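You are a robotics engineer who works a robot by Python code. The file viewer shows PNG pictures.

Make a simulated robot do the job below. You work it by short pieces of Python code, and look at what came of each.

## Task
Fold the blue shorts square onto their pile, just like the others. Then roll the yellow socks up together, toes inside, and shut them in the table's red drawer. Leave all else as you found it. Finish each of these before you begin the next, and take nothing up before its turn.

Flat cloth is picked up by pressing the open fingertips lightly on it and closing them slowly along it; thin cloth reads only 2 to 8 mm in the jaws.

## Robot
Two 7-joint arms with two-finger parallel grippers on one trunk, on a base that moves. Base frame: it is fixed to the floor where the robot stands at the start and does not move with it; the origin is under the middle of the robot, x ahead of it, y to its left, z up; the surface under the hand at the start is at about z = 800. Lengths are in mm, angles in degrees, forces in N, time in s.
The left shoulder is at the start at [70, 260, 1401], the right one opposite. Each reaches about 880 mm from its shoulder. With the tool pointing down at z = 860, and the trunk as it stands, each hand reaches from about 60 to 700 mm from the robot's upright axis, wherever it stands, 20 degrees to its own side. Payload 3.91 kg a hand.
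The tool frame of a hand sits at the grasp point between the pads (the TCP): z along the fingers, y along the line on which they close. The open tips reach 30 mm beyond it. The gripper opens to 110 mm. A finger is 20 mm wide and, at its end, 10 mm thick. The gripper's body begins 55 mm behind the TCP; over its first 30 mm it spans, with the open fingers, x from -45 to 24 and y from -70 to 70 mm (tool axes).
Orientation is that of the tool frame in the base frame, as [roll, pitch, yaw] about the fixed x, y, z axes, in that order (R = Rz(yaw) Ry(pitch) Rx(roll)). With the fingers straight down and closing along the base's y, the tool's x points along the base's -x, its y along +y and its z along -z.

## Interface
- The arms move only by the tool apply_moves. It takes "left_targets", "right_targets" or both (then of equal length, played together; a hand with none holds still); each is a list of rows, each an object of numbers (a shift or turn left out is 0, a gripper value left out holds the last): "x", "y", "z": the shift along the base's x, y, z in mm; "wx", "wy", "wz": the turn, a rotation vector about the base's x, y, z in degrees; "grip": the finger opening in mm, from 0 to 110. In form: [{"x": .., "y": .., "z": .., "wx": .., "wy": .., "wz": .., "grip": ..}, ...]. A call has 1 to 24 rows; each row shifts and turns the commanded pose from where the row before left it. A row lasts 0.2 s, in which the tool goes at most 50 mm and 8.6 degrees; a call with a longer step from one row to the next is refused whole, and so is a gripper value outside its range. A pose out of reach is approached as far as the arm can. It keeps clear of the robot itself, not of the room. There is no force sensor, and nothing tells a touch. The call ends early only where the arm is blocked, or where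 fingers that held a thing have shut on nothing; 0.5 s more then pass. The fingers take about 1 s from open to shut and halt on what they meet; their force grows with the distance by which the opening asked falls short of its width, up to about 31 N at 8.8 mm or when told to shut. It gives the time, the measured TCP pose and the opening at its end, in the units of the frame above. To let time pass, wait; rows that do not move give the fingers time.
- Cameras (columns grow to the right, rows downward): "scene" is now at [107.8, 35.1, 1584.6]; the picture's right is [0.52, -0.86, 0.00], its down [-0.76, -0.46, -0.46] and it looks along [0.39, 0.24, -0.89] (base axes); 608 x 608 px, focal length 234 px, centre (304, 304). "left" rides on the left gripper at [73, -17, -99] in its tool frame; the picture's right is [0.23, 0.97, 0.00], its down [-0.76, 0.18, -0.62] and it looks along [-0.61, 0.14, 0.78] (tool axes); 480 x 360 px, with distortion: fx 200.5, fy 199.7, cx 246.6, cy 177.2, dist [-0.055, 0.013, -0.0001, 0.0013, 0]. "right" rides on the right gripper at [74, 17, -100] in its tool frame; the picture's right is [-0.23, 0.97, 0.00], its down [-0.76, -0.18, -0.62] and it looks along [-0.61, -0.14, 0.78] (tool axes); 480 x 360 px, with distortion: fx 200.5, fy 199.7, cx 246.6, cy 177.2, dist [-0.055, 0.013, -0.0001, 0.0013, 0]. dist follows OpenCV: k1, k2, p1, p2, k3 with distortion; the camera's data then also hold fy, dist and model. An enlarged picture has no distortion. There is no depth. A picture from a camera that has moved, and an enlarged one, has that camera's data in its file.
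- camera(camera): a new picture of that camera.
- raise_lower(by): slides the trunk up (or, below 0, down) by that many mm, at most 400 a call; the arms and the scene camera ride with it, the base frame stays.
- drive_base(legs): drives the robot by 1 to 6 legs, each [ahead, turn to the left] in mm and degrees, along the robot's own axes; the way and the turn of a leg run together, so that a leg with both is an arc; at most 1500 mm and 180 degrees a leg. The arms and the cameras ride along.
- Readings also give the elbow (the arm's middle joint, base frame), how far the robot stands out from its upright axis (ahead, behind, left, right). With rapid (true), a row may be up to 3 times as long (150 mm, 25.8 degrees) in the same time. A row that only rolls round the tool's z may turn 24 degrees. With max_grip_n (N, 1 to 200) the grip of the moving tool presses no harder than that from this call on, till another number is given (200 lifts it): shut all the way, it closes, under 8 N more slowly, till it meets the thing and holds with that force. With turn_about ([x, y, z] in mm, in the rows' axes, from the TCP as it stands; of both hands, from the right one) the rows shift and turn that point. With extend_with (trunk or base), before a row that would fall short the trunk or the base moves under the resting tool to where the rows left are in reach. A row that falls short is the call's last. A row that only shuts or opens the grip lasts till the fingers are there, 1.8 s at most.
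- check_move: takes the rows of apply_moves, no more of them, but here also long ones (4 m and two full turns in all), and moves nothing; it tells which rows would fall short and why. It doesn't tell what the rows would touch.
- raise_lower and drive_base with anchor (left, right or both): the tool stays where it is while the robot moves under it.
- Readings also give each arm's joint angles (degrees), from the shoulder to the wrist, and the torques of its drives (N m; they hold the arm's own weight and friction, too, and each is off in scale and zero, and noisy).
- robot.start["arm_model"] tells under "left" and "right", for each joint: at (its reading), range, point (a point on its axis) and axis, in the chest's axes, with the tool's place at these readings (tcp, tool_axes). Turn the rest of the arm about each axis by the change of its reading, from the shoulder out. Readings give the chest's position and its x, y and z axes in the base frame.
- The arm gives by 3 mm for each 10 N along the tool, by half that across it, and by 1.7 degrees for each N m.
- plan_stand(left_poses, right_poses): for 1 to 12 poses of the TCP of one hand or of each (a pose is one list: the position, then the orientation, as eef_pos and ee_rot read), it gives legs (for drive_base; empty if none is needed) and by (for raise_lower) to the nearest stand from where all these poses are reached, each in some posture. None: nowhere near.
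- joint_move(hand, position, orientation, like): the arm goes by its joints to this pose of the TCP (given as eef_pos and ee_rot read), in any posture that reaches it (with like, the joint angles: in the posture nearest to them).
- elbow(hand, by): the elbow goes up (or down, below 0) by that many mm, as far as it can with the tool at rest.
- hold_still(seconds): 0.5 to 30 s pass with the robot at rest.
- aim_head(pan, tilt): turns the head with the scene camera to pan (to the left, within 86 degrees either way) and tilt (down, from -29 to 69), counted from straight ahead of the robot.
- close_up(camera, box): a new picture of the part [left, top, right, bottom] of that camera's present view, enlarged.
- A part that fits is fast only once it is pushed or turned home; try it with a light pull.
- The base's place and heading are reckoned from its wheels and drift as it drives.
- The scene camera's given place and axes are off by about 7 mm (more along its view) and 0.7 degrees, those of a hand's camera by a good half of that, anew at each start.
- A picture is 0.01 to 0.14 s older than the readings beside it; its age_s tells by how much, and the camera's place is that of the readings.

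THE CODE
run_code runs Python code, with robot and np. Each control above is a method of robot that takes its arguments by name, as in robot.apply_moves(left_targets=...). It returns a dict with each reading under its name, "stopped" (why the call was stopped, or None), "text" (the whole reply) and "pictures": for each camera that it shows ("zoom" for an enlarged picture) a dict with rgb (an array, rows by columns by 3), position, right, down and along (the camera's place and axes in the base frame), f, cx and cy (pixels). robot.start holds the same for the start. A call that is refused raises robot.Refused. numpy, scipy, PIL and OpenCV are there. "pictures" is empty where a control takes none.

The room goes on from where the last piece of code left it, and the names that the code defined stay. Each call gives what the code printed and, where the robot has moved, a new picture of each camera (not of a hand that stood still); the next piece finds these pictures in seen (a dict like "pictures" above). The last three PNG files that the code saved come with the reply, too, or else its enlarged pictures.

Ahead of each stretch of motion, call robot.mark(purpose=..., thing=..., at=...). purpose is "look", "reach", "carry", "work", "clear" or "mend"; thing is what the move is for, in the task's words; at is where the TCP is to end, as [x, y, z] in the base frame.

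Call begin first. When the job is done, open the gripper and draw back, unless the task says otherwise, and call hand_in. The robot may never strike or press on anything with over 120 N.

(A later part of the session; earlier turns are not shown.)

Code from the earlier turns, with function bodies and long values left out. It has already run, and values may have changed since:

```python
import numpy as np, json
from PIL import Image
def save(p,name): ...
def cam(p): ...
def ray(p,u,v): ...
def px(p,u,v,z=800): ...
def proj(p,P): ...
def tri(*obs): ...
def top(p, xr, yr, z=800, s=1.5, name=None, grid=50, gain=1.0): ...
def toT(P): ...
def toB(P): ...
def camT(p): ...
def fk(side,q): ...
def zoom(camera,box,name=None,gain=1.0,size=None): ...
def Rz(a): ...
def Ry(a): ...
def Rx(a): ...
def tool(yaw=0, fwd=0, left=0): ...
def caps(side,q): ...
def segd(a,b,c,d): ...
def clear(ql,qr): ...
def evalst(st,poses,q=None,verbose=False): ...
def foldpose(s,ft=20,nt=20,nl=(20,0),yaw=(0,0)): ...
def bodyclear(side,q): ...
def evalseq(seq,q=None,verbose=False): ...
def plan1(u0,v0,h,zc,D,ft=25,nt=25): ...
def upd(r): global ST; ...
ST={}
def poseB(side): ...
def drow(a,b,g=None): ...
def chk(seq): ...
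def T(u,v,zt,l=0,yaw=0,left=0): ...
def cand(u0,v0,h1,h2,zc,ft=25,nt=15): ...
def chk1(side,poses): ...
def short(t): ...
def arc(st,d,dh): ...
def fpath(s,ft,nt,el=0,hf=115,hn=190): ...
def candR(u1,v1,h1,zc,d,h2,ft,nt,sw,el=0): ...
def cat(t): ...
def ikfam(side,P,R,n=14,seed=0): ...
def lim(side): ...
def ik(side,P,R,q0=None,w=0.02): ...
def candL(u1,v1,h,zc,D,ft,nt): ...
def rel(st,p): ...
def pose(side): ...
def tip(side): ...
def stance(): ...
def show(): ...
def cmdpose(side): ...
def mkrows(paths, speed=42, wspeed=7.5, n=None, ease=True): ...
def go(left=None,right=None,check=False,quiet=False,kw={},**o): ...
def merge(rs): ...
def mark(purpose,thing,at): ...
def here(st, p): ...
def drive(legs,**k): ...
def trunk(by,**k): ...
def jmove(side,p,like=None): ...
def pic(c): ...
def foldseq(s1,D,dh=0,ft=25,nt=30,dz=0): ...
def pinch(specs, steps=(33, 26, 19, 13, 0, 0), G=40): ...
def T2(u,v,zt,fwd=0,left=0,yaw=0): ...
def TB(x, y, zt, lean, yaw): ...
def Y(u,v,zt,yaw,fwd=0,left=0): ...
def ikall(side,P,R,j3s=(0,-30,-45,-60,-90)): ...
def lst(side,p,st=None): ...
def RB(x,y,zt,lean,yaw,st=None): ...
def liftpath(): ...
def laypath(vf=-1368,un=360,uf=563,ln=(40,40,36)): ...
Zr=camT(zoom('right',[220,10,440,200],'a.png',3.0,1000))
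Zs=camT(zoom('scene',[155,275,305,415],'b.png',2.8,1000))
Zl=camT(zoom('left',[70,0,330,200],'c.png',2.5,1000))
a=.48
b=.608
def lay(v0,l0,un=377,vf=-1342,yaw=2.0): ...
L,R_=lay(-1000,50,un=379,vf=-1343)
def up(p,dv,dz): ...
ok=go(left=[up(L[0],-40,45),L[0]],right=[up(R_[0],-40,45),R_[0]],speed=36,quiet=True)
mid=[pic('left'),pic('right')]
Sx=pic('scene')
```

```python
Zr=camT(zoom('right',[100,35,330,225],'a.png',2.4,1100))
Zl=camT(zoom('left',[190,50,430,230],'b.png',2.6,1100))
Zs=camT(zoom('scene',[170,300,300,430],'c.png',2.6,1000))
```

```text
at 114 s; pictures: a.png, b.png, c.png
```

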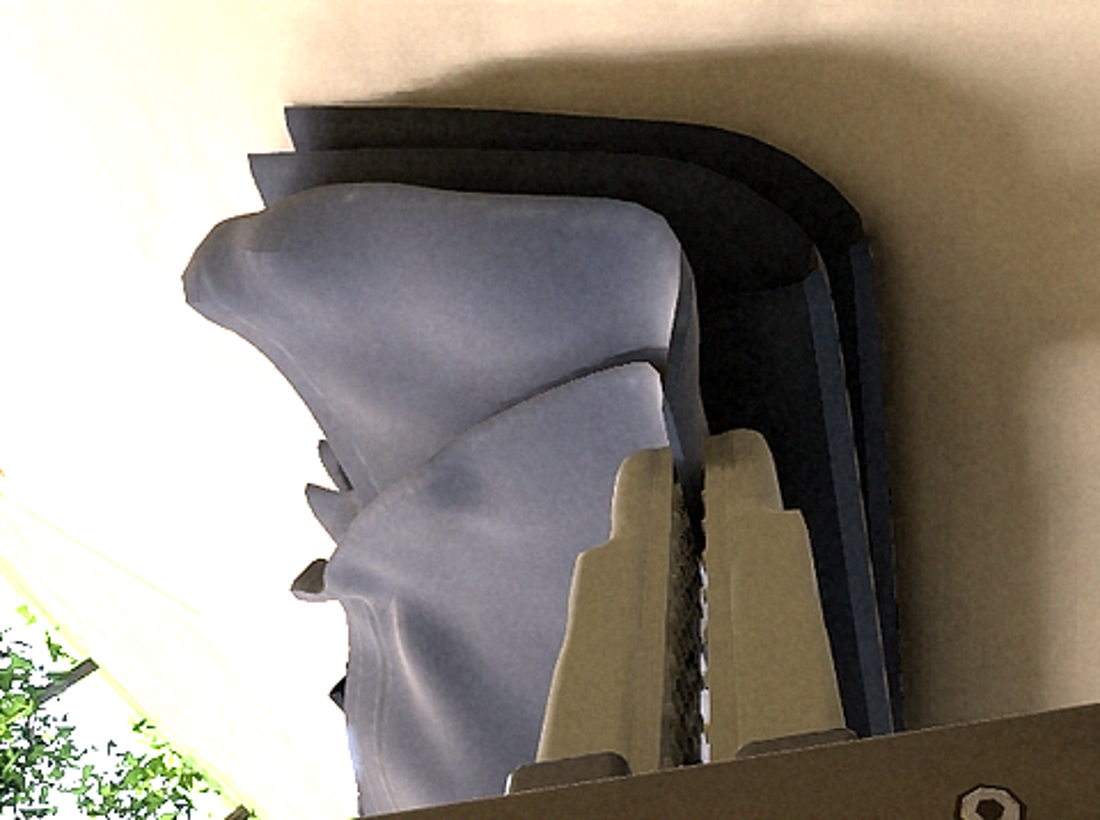

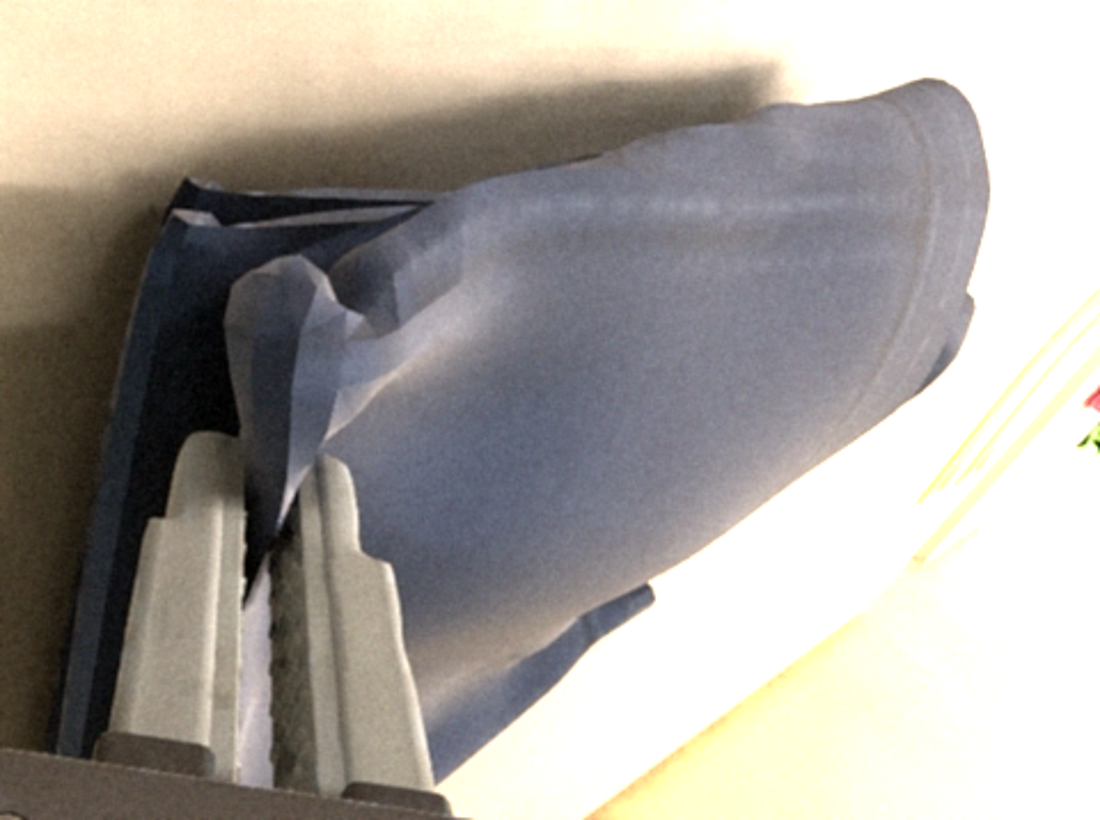

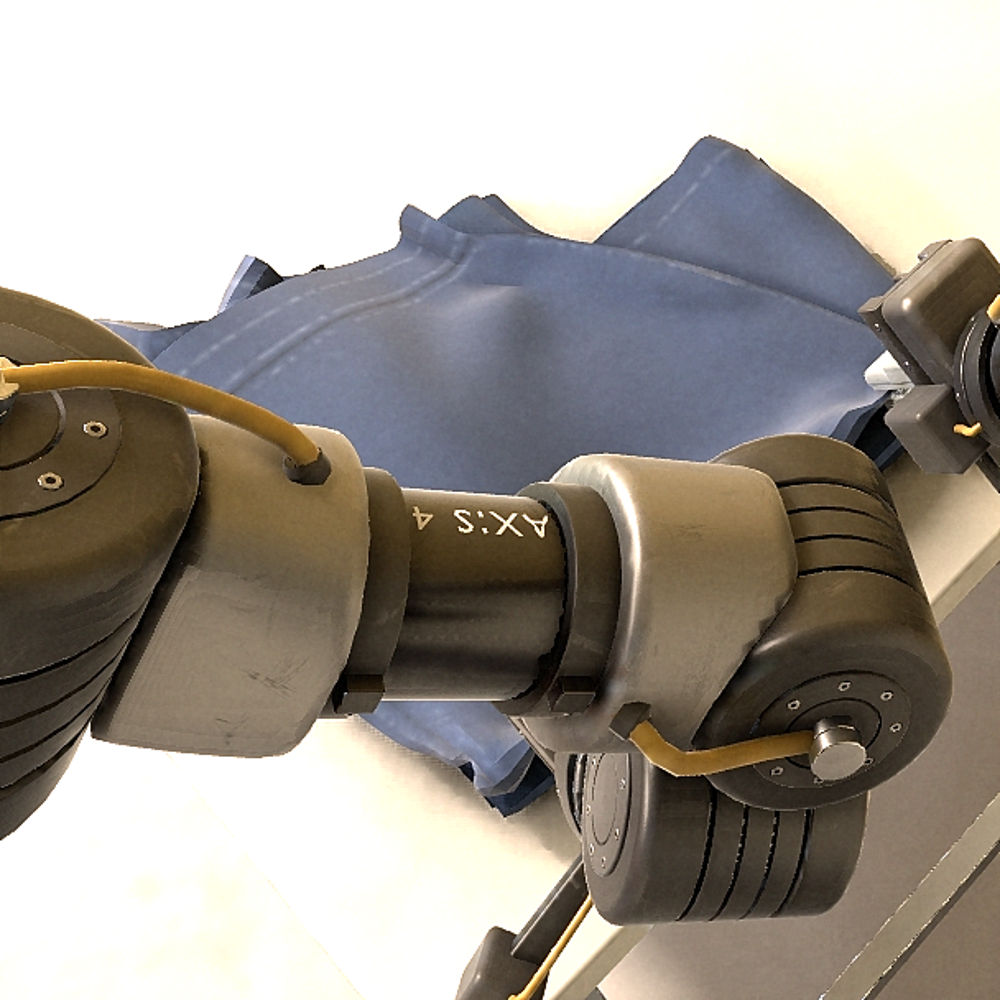

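```python
def sh(p,du=0,dv=0,dz=0): return (p[0]+np.array([du,dv,dz],float),p[1])
l,r_=L[-1],R_[-1]
go(left=[sh(l,0,-14,-2)],right=[sh(r_,0,-18,-2)],n=2,quiet=True)
mark('clear','blue shorts',sh(r_,60,-40,110)[0])
go(left=[(*sh(l,0,-17,2),32)],right=[(*sh(r_,0,-21,2),32)],n=2,quiet=True)
LL=[(*sh(l,0,-45,25),40),(*Y(300,-1330,960,0,0,15),40)]; RR=[(*sh(r_,0,-48,25),40),(*Y(650,-1340,960,180,0,15),40)]
if go(left=LL,right=RR,check=True): go(left=LL,right=RR)
Sx=pic('scene'); top(Sx,(200,750),(-1500,-900),z=835,s=1.6,name='c.png',grid=50,gain=1.8);
```

```text
6 rows: left hand would fall short: row 1 (row 1: the arm would meet the robot's body; short by 14.0 mm and 0.0 degrees; another posture of the arm reaches the last pose; with extend_with the robot looks for a place from which the rows are in reach)
at 116 s; pictures: scene, right, left, c.png
```

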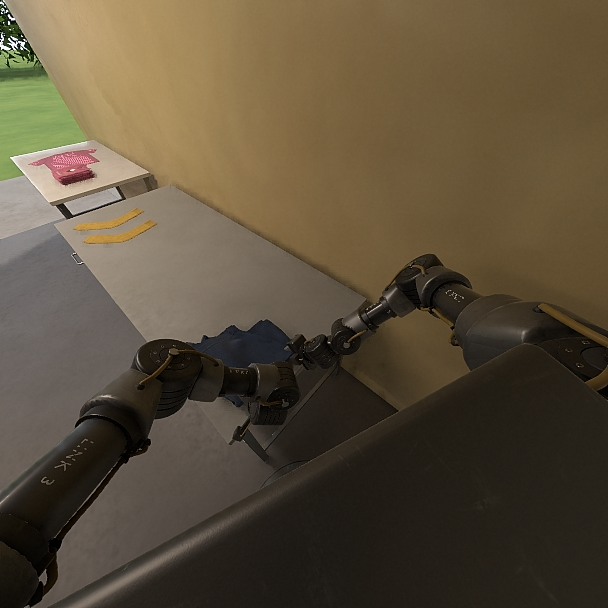

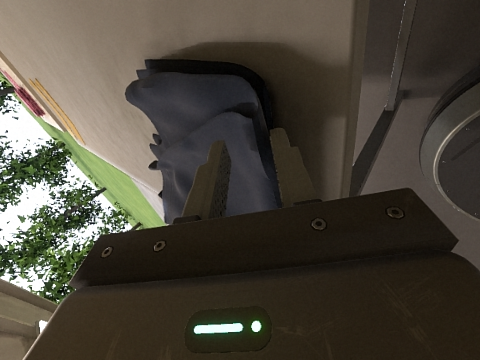

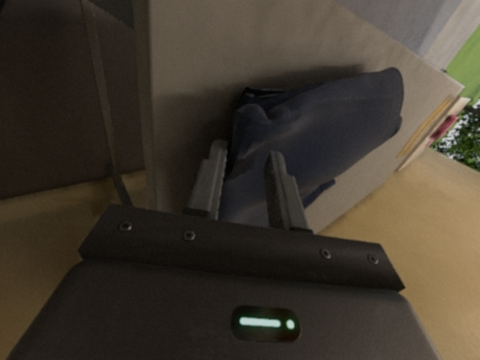

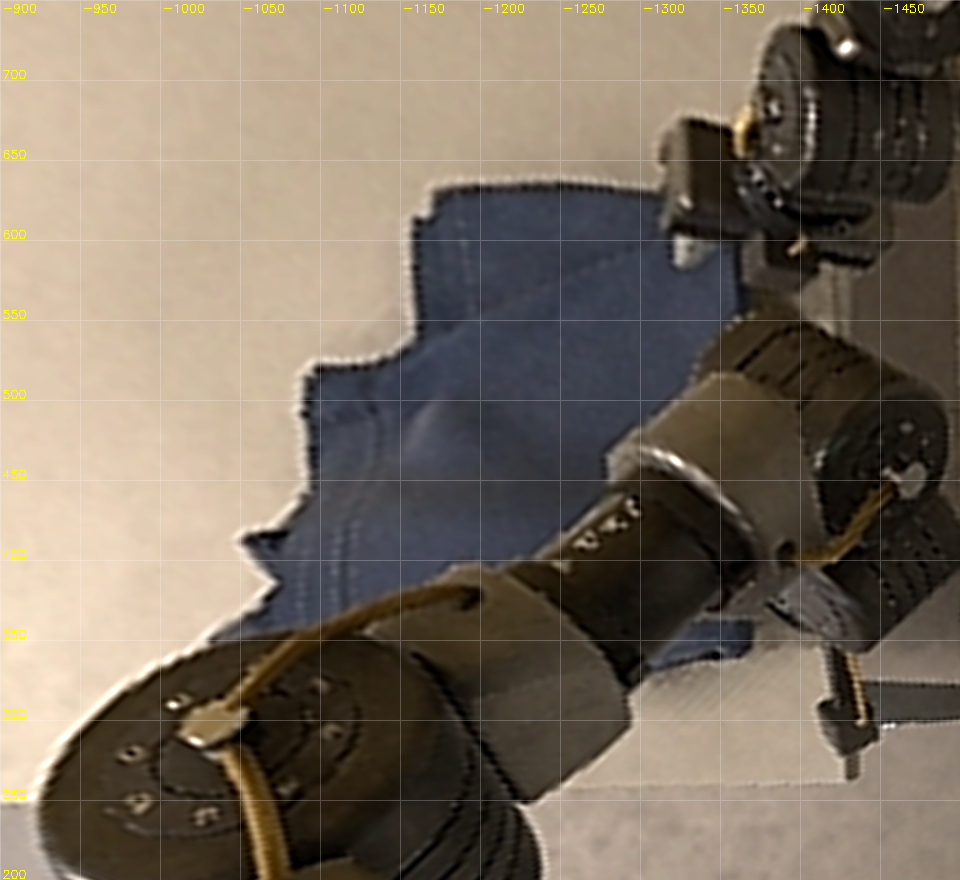

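```python
LL=[(*Y(375,-1372,875,0,0,32),40),(*Y(235,-1230,960,0,0,12),40)]; RR=[(*Y(582,-1375,875,180,0,34),40),(*Y(640,-1270,980,180,0,12),40)]
if go(left=LL,right=RR,check=True): go(left=LL,right=RR)
Zs=camT(zoom('scene',[165,290,305,430],'b.png',2.4,1000))
top(Zs,(200,750),(-1500,-900),z=835,s=1.6,name='c.png',grid=50,gain=1.8);
```

```text
9 rows: every row is in reach
t 118.8 stance (242.3, -1773.8, np.float64(68.06), 1411.3) stopped None
left tip [  234.6 -1229.5   960.2] zdir [ 0.    0.21 -0.98] ydir [0.   0.98 0.21] w 39.5 q [85.3, 24.4, -118.6, 103.9, -63.0, -23.3, 100.1]
right tip [  639.9 -1269.8   979.6] zdir [ 0.    0.21 -0.98] ydir [ 0.   -0.98 -0.21] w 39.8 q [82.7, 22.1, -107.5, 77.9, -58.9, -9.3, 33.2]
at 119 s; pictures: scene, right, left, b.png, c.png
```

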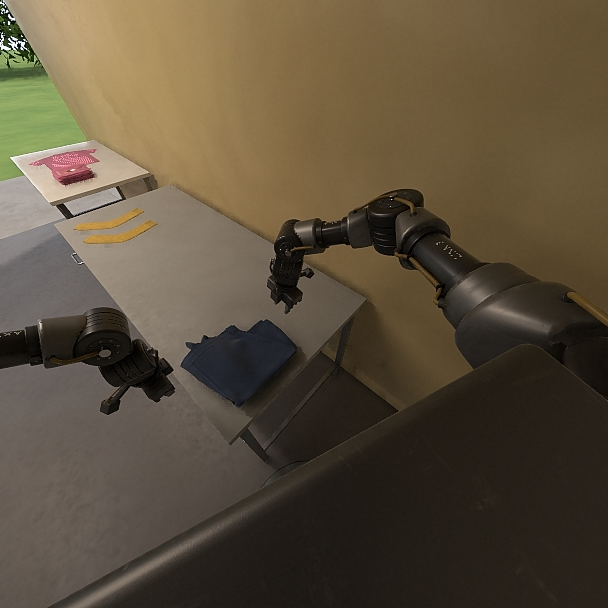

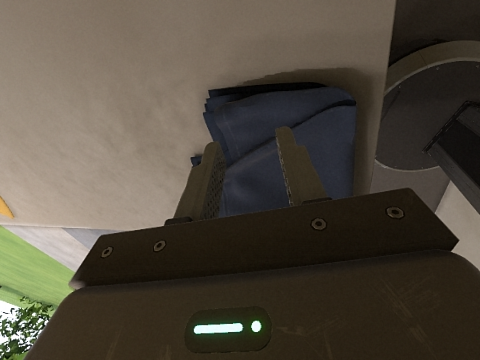

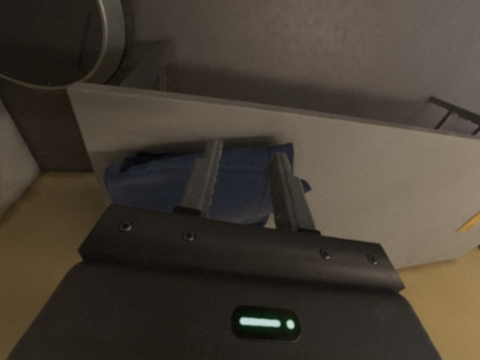

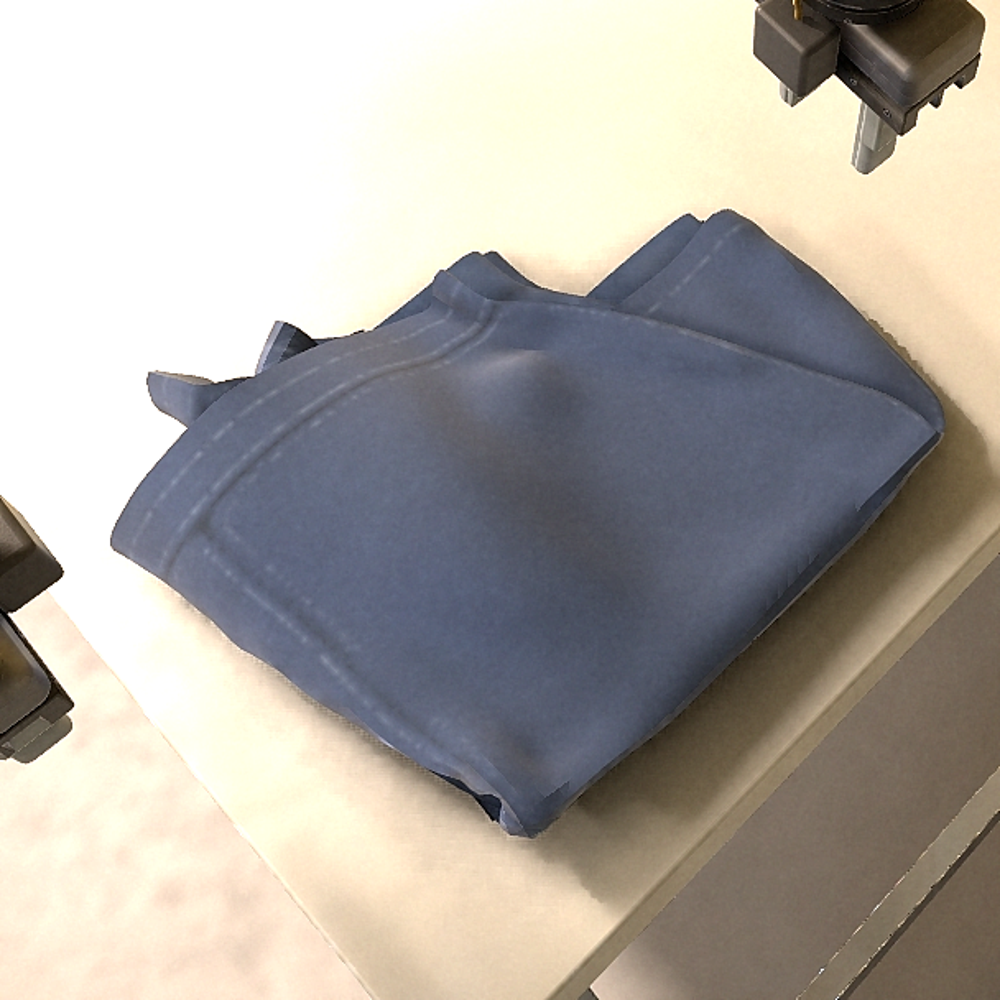

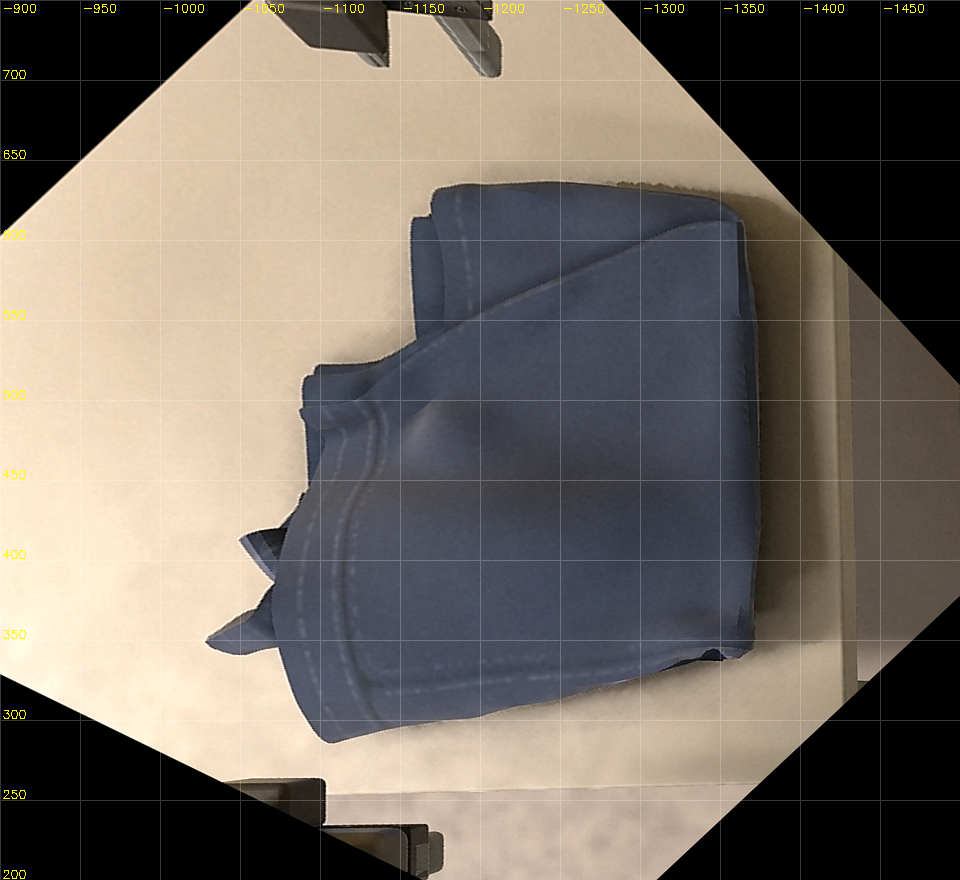

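```python
Za=camT(zoom('scene',[175,315,235,375],'a.png',2.2,1000))
Zl=camT(zoom('left',[215,130,335,220],'b.png',2.6,1000))
Zr=camT(zoom('right',[165,75,305,180],'c.png',2.4,1000))
```

```text
at 119 s; pictures: a.png, b.png, c.png
```

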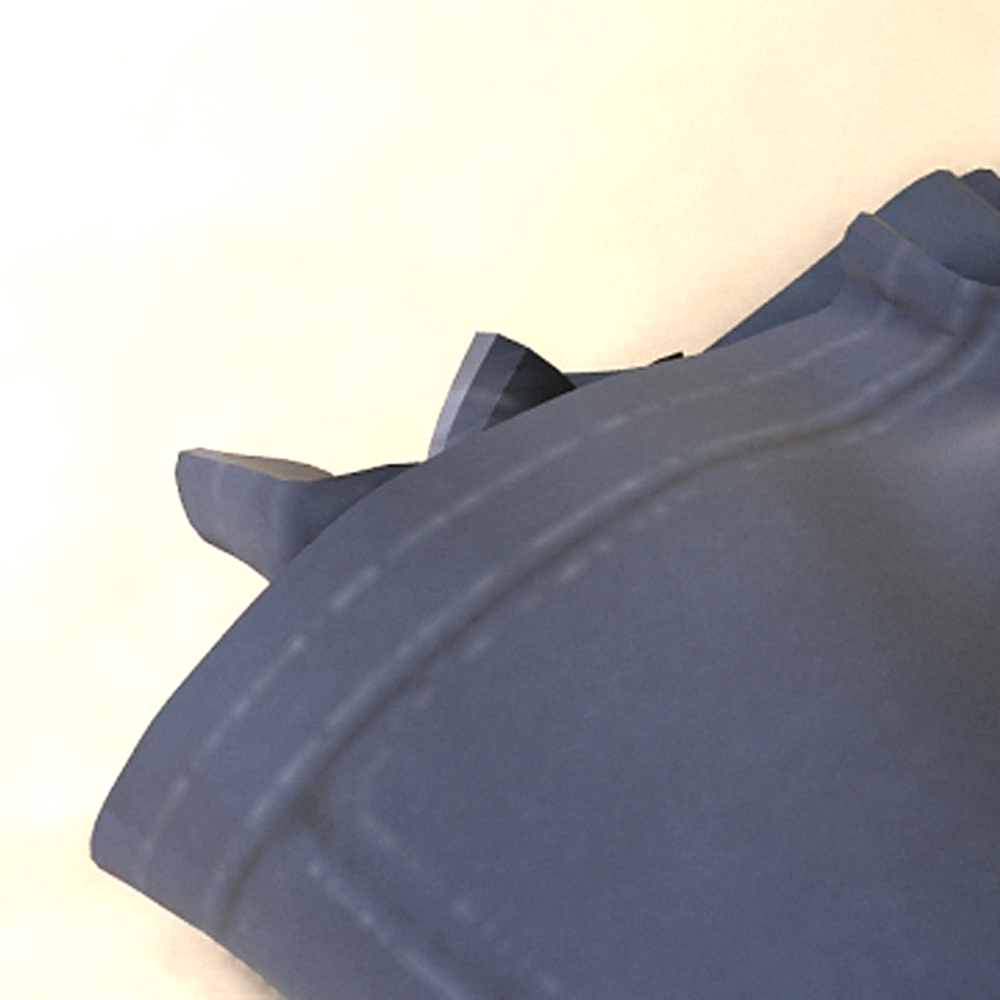

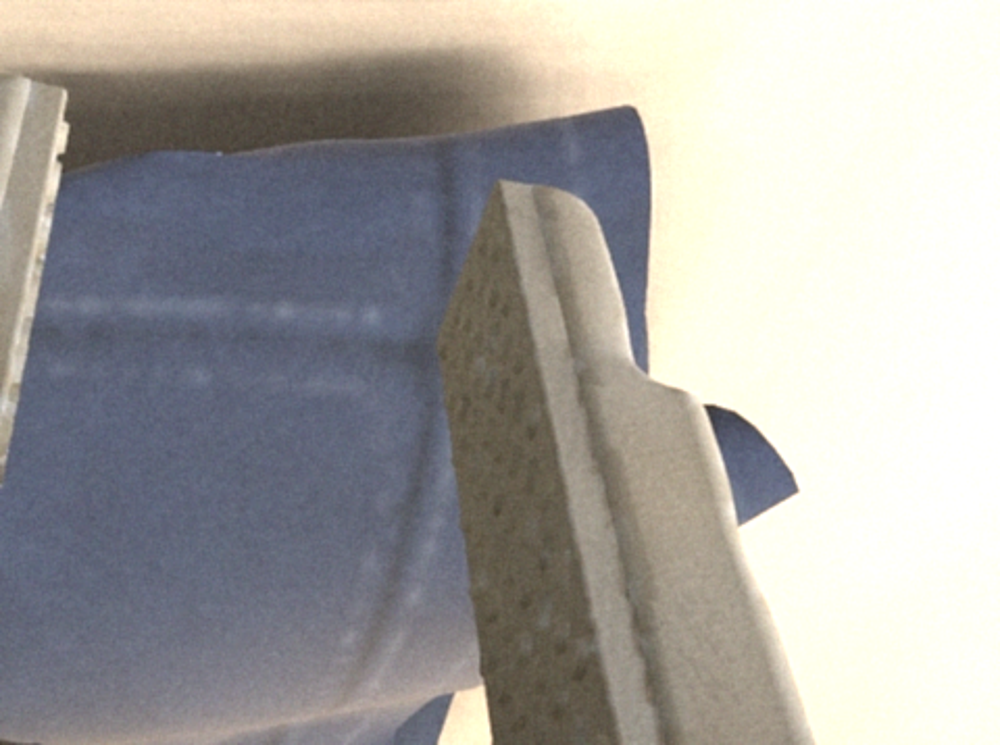

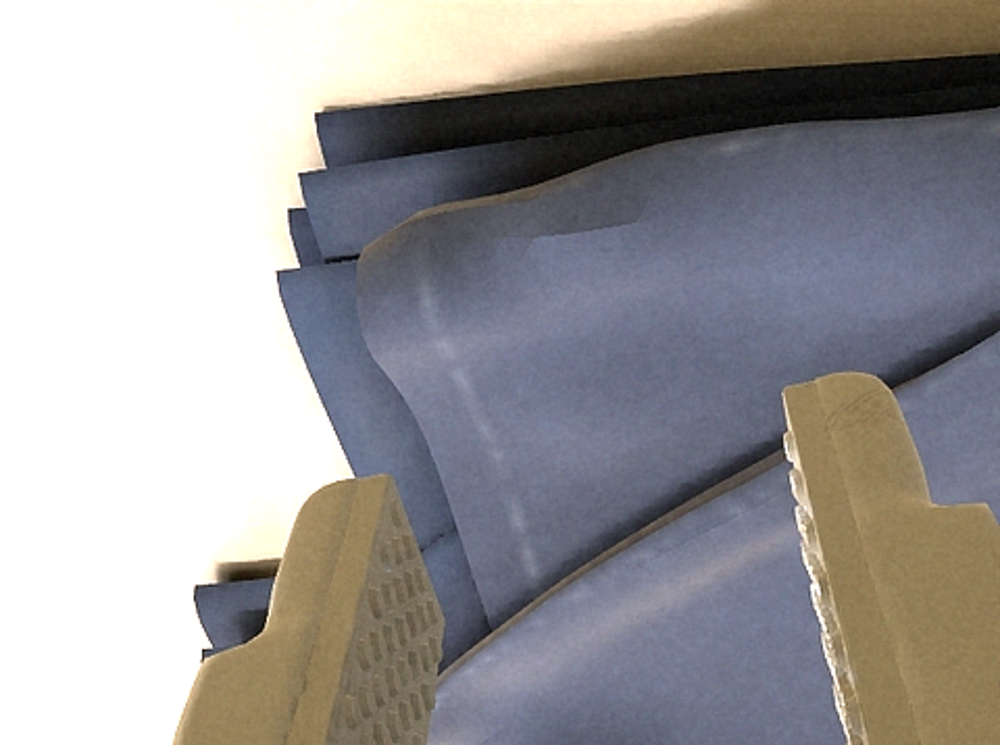

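```python
print(ST['stands out'])
s=stance(); legs=[(0,85),(120,0),(435,-64),(0,-21.5),(465,0),(0,-122)]
for d,dh in legs: s=arc(s,d,dh*1.02); print(np.round(s))
mark('mend','blue shorts, bunched inner half',[410,-1050,900])
drive(legs)
Sx=pic('scene'); top(Sx,(200,750),(-1500,-900),z=835,s=1.6,name='c.png',grid=50,gain=1.8);
```

```text
[660.0, 280.0, 460.0, 460.0]
[  242. -1774.   155.  1411.]
[  134. -1723.   155.  1411.]
[  -85. -1374.    89.  1411.]
[  -85. -1374.    68.  1411.]
[  92. -944.   68. 1411.]
[  92. -944.  -57. 1411.]
t 135.6 stance (99.2, -959.2, np.float64(-59.44), 1412.2) stopped None
left tip [  535.4 -1286.    960.3] zdir [ 0.16 -0.13 -0.98] ydir [ 0.77 -0.6   0.21] w 39.5 q [85.0, 24.4, -118.3, 103.5, -63.3, -23.0, 99.8]
right tip [  254.9 -1581.4   979.7] zdir [ 0.16 -0.13 -0.98] ydir [-0.78  0.6  -0.21] w 39.8 q [82.9, 22.0, -108.0, 77.7, -58.5, -8.8, 33.3]
at 136 s; pictures: scene, right, left, c.png
```

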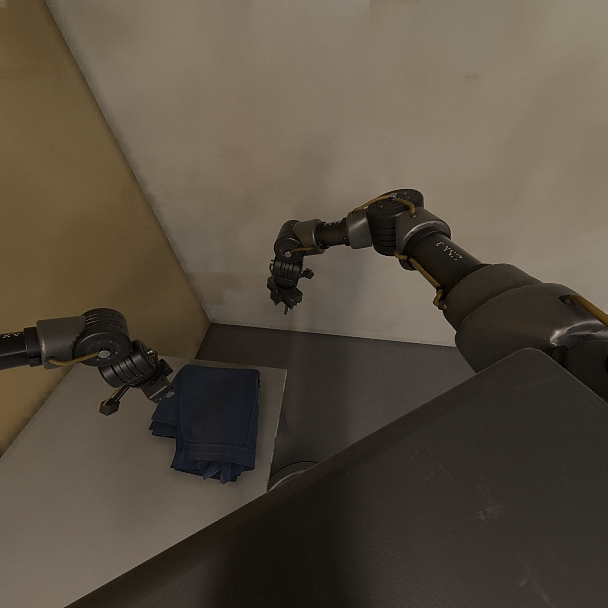

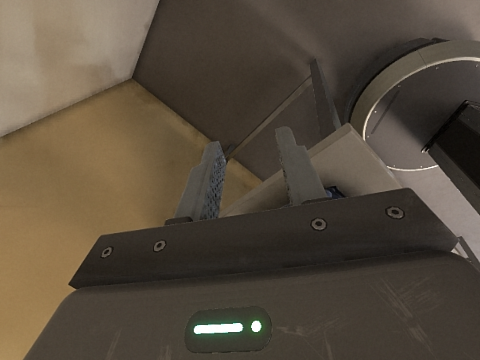

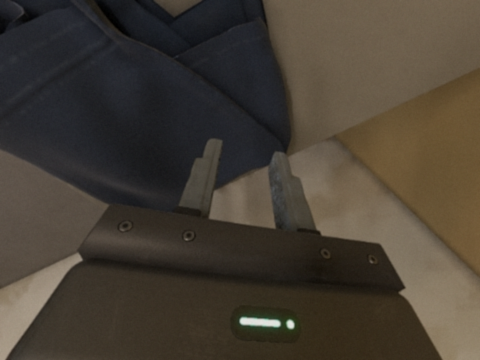

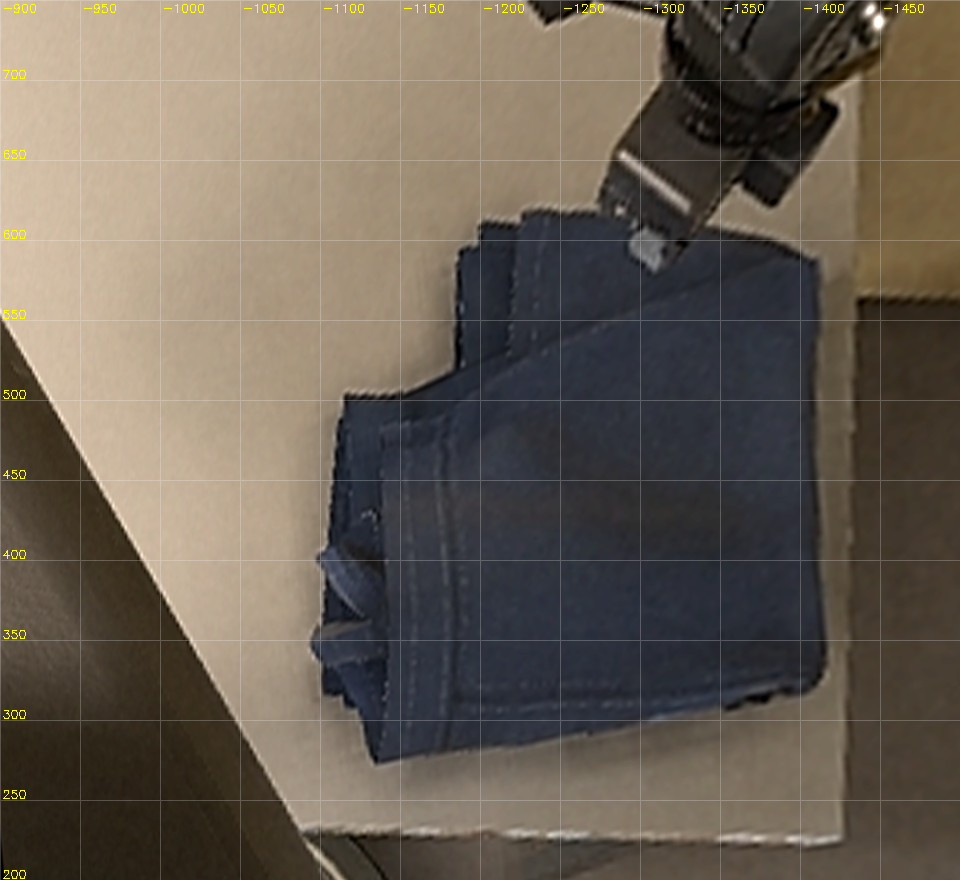

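```python
Zb=camT(zoom('scene',[165,415,265,495],'a.png',2.4,1200))
Zl2=camT(zoom('left',[0,0,200,150],'b.png',2.6,1000))
```

```text
at 136 s; pictures: a.png, b.png
```

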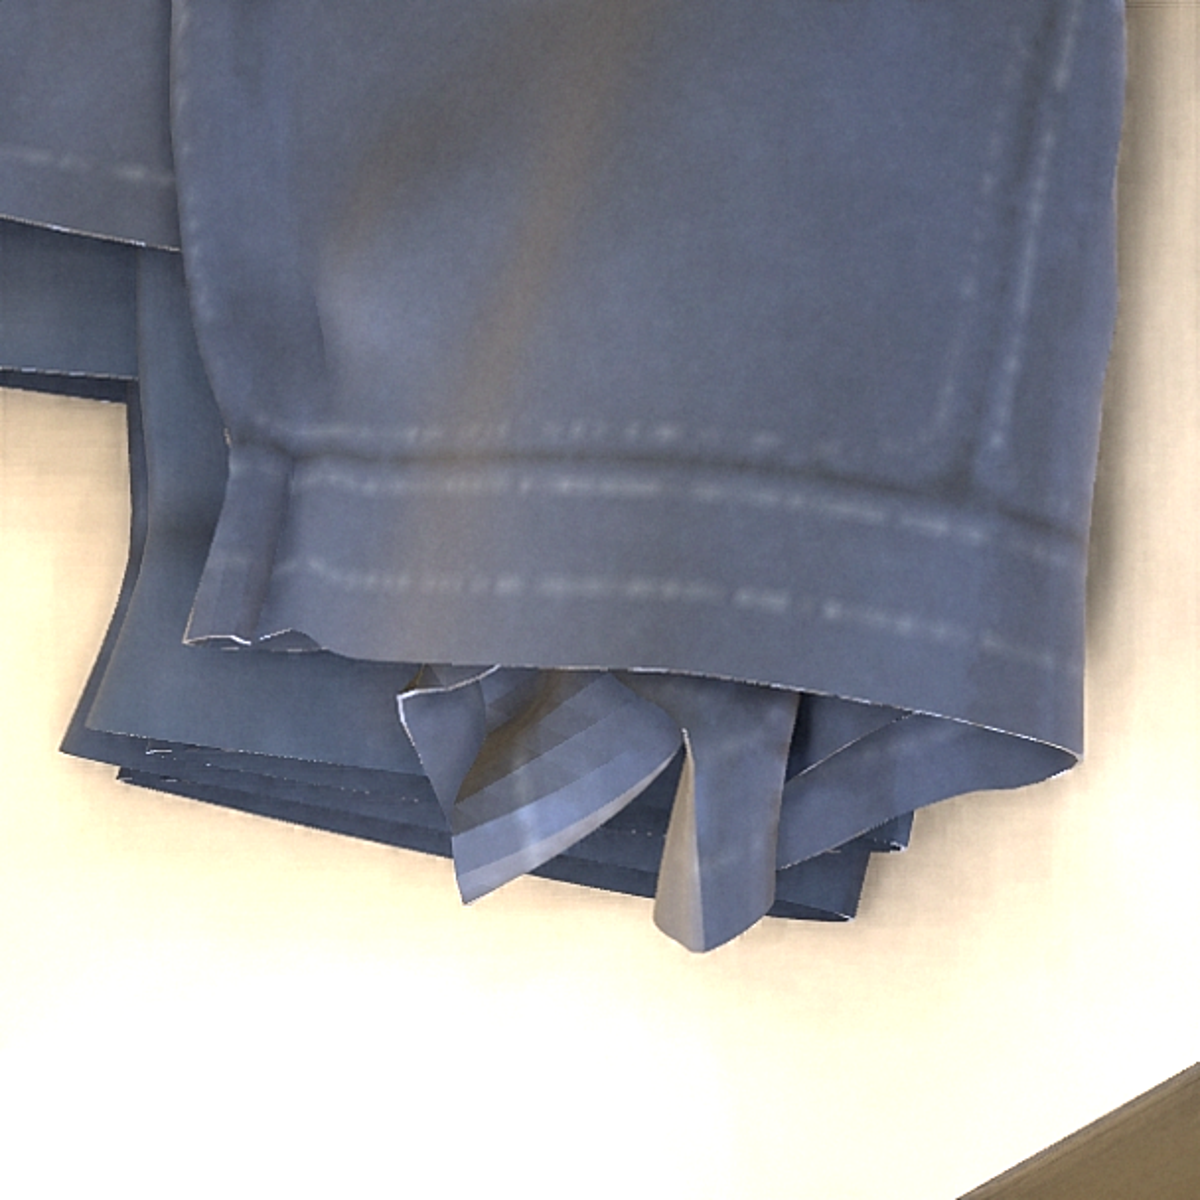

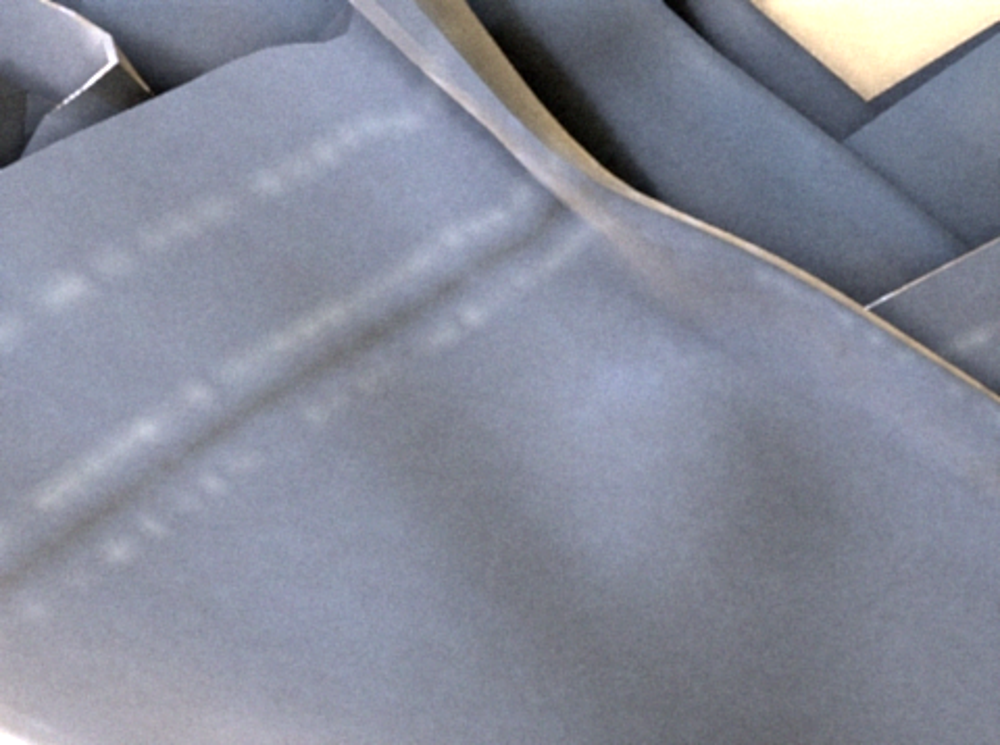

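```python
a=608/1000; b=608/1200
Sx=pic('scene')
# static points: pile's waist far corner (top pair), pile's leg corner, table corner
o1=px(Za,940*a,171*a,826); n1=px(Zb,85*b,728*b,826)
print('pile waist corner old/new',o1,n1)
print('table corner new',px(Sx,287,369),px(Sx,268,485),px(Sx,172,357))
def moved(p,dth,o,n):
    q=dict(p); Q=Rz(dth)
    q['position']=Q@(p['position']-o)+n
    for k in('right','down','along'): q[k]=Q@p[k]
    return q
Za2=moved(Za,-2.3,o1,n1)
for nm,p,q in [('waist tip',(196,449),(702,951)),('hem tip',(488,334),(465,904)),('outer waist corner',(862,213),(186,641)),('near end',(93,855),(1081,760))]:
    print(nm,tri((Za2,p[0]*a,p[1]*a),(Zb,q[0]*b,q[1]*b)))
for z in (850,865):
    print(z,[px(Zb,x*b,y*b,z)[:2].tolist() for x,y in((465,904),(400,697),(680,740),(600,668),(655,915),(775,910),(790,690))])
```

```text
pile waist corner old/new [  516. -1084.   826.] [  504.4 -1120.5   826. ]
table corner new [  229.  -1443.7   800. ] [  233.9 -1104.1   800. ] [  672.3 -1450.9   800. ]
waist tip (array([  337.8, -1092.8,   873.6]), [1.7, 1.7])
hem tip (array([  399.4, -1096.1,   848.6]), [2.4, 2.4])
outer waist corner (array([  476.7, -1136.9,   853.5]), [0.7, 0.7])
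near end (array([  272.5, -1134.9,   837.5]), [1.4, 1.4])
850 [[396.4, -1096.6], [424.7, -1131.5], [359.2, -1129.6], [381.6, -1141.0], [354.6, -1098.6], [329.0, -1101.9], [337.4, -1141.0]]
865 [[391.2, -1096.3], [419.0, -1130.5], [354.7, -1128.7], [376.7, -1139.9], [350.3, -1098.3], [325.1, -1101.5], [333.3, -1139.8]]
at 136 s; pictures: none, as the robot has not moved
```

```python
LL=[(*Y(450,-1170,940,-105),50),(*Y(397,-1108,895,-90),50)]
mark('mend','blue shorts, inner hem corner',LL[-1][0])
full=LL+[Y(397,-1112,834,-90),Y(490,-1095,850,-108),Y(565,-1135,848,-122),Y(605,-1200,842,-132)]
if go(left=full,check=True): go(left=LL)
Zl=camT(zoom('left',[130,20,370,200],'a.png',2.4,1100))
```

```text
15 rows: every row is in reach
t 138.1 stance (99.3, -959.3, np.float64(-59.44), 1411.7) stopped None
left tip [  396.5 -1108.1   894.9] zdir [ 0. -0. -1.] ydir [ 1. -0.  0.] w 49.5 q [68.3, 21.5, -121.4, 125.1, -68.0, -38.8, 161.2]
right tip [  255.4 -1581.4   979.6] zdir [ 0.16 -0.13 -0.98] ydir [-0.78  0.6  -0.2 ] w 39.8 q [82.9, 22.0, -108.0, 77.8, -58.6, -8.8, 33.3]
at 138 s; pictures: scene, left, a.png
```

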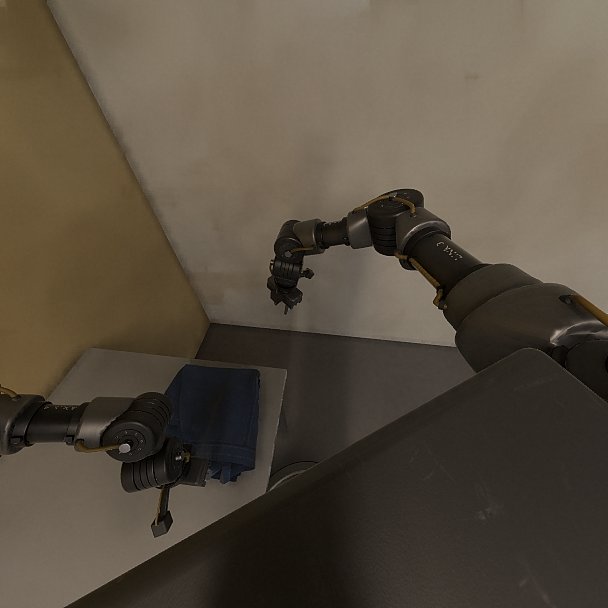

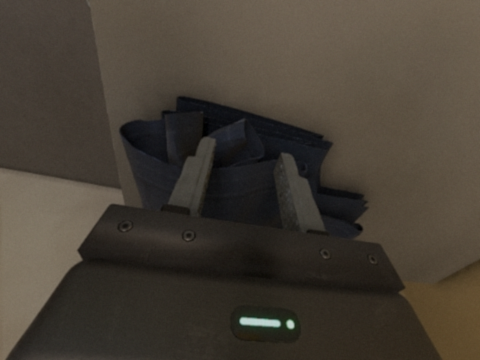

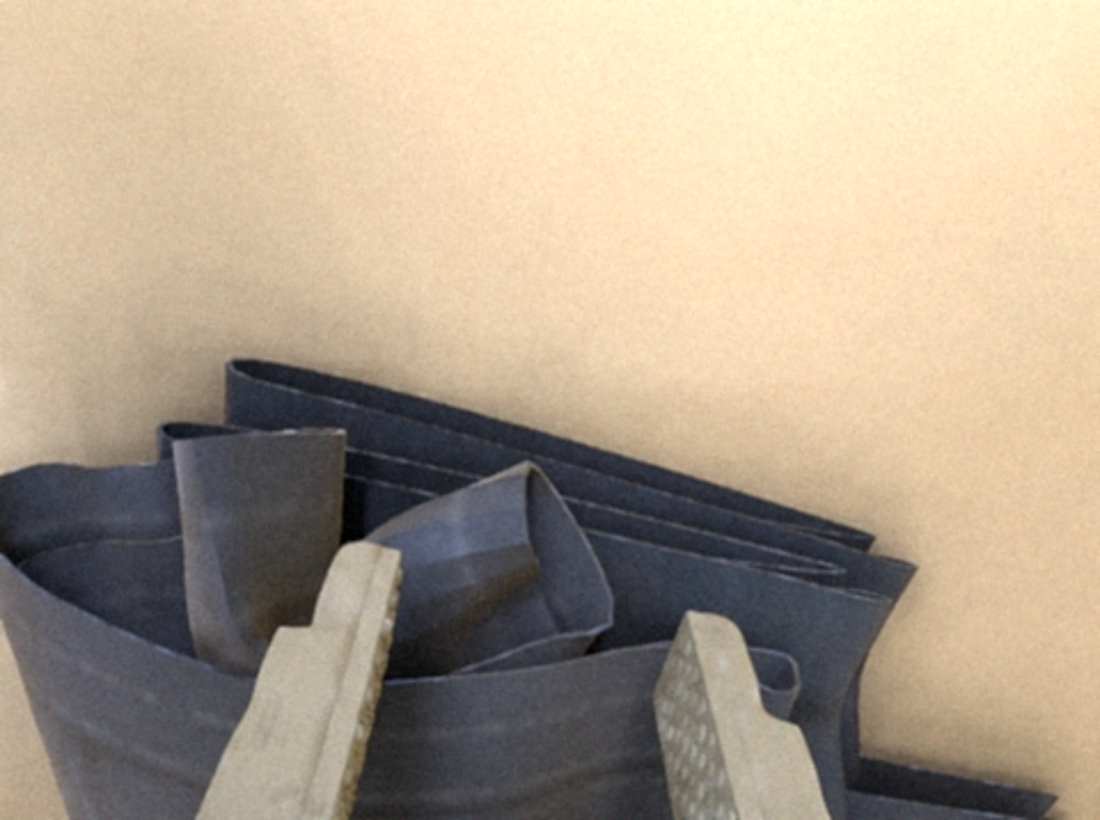

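```python
c=480/1100
for nm,p,q in [('hem tip',(528,462),(465,904)),('hem far side',(612,626),(400,697)),('waist low',(344,430),(655,925)),('waist hi',(175,440),(702,951)),('pile near corner low',(230,360),(855,917)),('pile far corner top',(893,600),(85,728))]:
    print(nm,tri((Zl,p[0]*c,p[1]*c),(Zb,q[0]*b,q[1]*b)))
print('top edge',tri((Zl,500*c,674*c),(Zb,560*b,668*b)))
```

```text
hem tip (array([  391.7, -1096.9,   866.4]), [1.1, 1.1])
hem far side (array([  418.9, -1130.5,   863.7]), [0.5, 0.5])
waist low (array([  354.9, -1099.7,   857.2]), [4.1, 4.1])
waist hi (array([  334.1, -1095.4,   887.8]), [3.1, 3.1])
pile near corner low (array([  322.4, -1106.7,   813.4]), [4.2, 4.2])
pile far corner top (array([  492. , -1120.7,   842.2]), [4.4, 4.4])
top edge (array([  390.9, -1141. ,   868.6]), [6.5, 6.5])
at 138 s; pictures: none, as the robot has not moved
```

```python
for nm,p,z in [('hem tip',(528,462),849),('hem far side',(612,626),847),('hem seam',(370,540),845),('waist low',(344,430),842),('waist hi',(175,440),873),('waist hi root',(200,665),873),('pile far corner top',(893,600),826),('top edge',(500,674),870),('top edge',(680,642),858),('outer corner',(795,665),853)]:
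    print(nm,px(Zl,p[0]*c,p[1]*c,z))
```

```text
hem tip [  394.  -1104.5   849. ]
hem far side [  422.5 -1140.2   847. ]
hem seam [  363.8 -1131.7   845. ]
waist low [  355.5 -1109.2   842. ]
waist hi [  330.9 -1105.    873. ]
waist hi root [  334.8 -1153.3   873. ]
pile far corner top [  496.7 -1128.7   826. ]
top edge [  396.7 -1143.6   870. ]
top edge [  435.9 -1134.3   858. ]
outer corner [  466.4 -1137.4   853. ]
at 138 s; pictures: none, as the robot has not moved
```

```python
mark('mend','blue shorts, inner hem corner',[393,-1123,864])
go(left=[(*Y(393,-1121,870,-90),50),(*Y(393,-1123,833,-90),50)],speed=22,quiet=True)
pinch(dict(left=[0,0,0]),steps=(38,26,14,0,0),G=50)
Zl=camT(zoom('left',[130,20,370,200],'a.png',2.4,900))
```

```text
t 142.5 stance (99.3, -959.3, np.float64(-59.44), 1411.8) stopped None
left tip [  392.4 -1122.7   834.4] zdir [-0. -0. -1.] ydir [ 1. -0.  0.] w 2.8 q [61.7, 21.4, -121.4, 112.0, -59.0, -39.7, 146.6]
right tip [  255.  -1581.3   979.7] zdir [ 0.16 -0.13 -0.98] ydir [-0.78  0.6  -0.21] w 39.8 q [82.9, 22.0, -108.0, 77.8, -58.6, -8.8, 33.3]
at 143 s; pictures: scene, left, a.png
```

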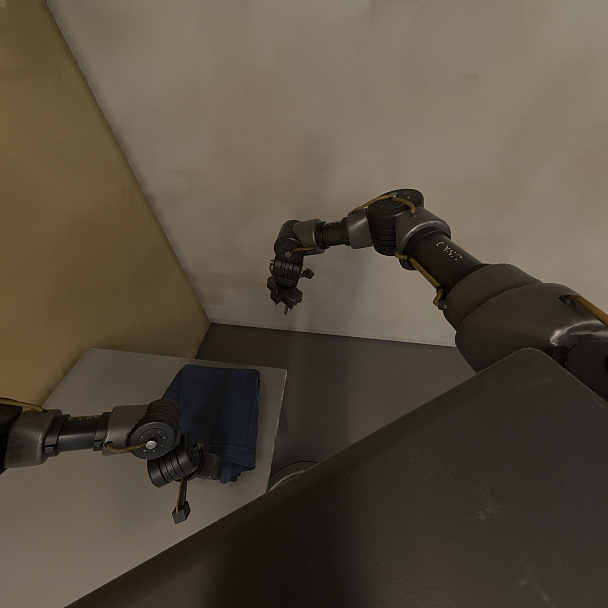

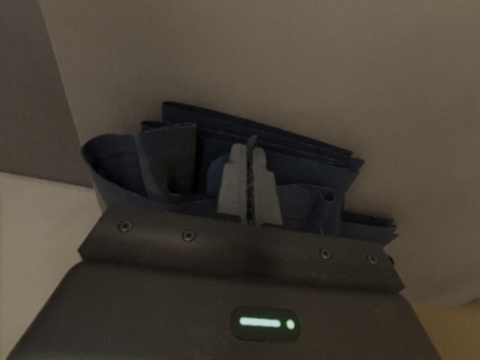

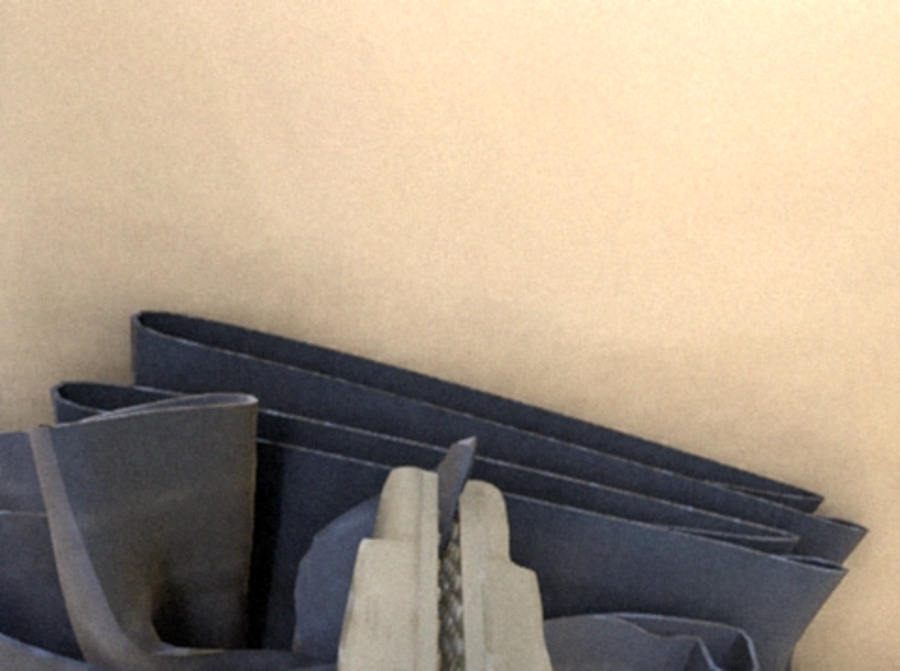

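```python
LL=[Y(415,-1100,842,-93),Y(478,-1104,846,-105),Y(552,-1153,846,-118),Y(600,-1208,842,-128)]
mark('mend','blue shorts, inner leg',LL[-1][0])
if go(left=LL,check=True,speed=25): go(left=LL,speed=25)
Zb=camT(zoom('scene',[135,355,275,495],'a.png',2.4,1100))
```

```text
12 rows: every row is in reach
t 145.4 stance (99.3, -959.3, np.float64(-59.44), 1412.8) stopped None
left tip [  599.4 -1208.1   842.7] zdir [-0. -0. -1.] ydir [ 0.79 -0.61  0.  ] w 2.8 q [72.5, 34.4, -121.9, 86.7, -47.1, -12.1, 73.7]
right tip [  255.5 -1581.2   979.6] zdir [ 0.16 -0.13 -0.98] ydir [-0.78  0.6  -0.21] w 39.8 q [82.8, 21.9, -108.1, 77.7, -58.5, -8.8, 33.2]
at 145 s; pictures: scene, left, a.png
```

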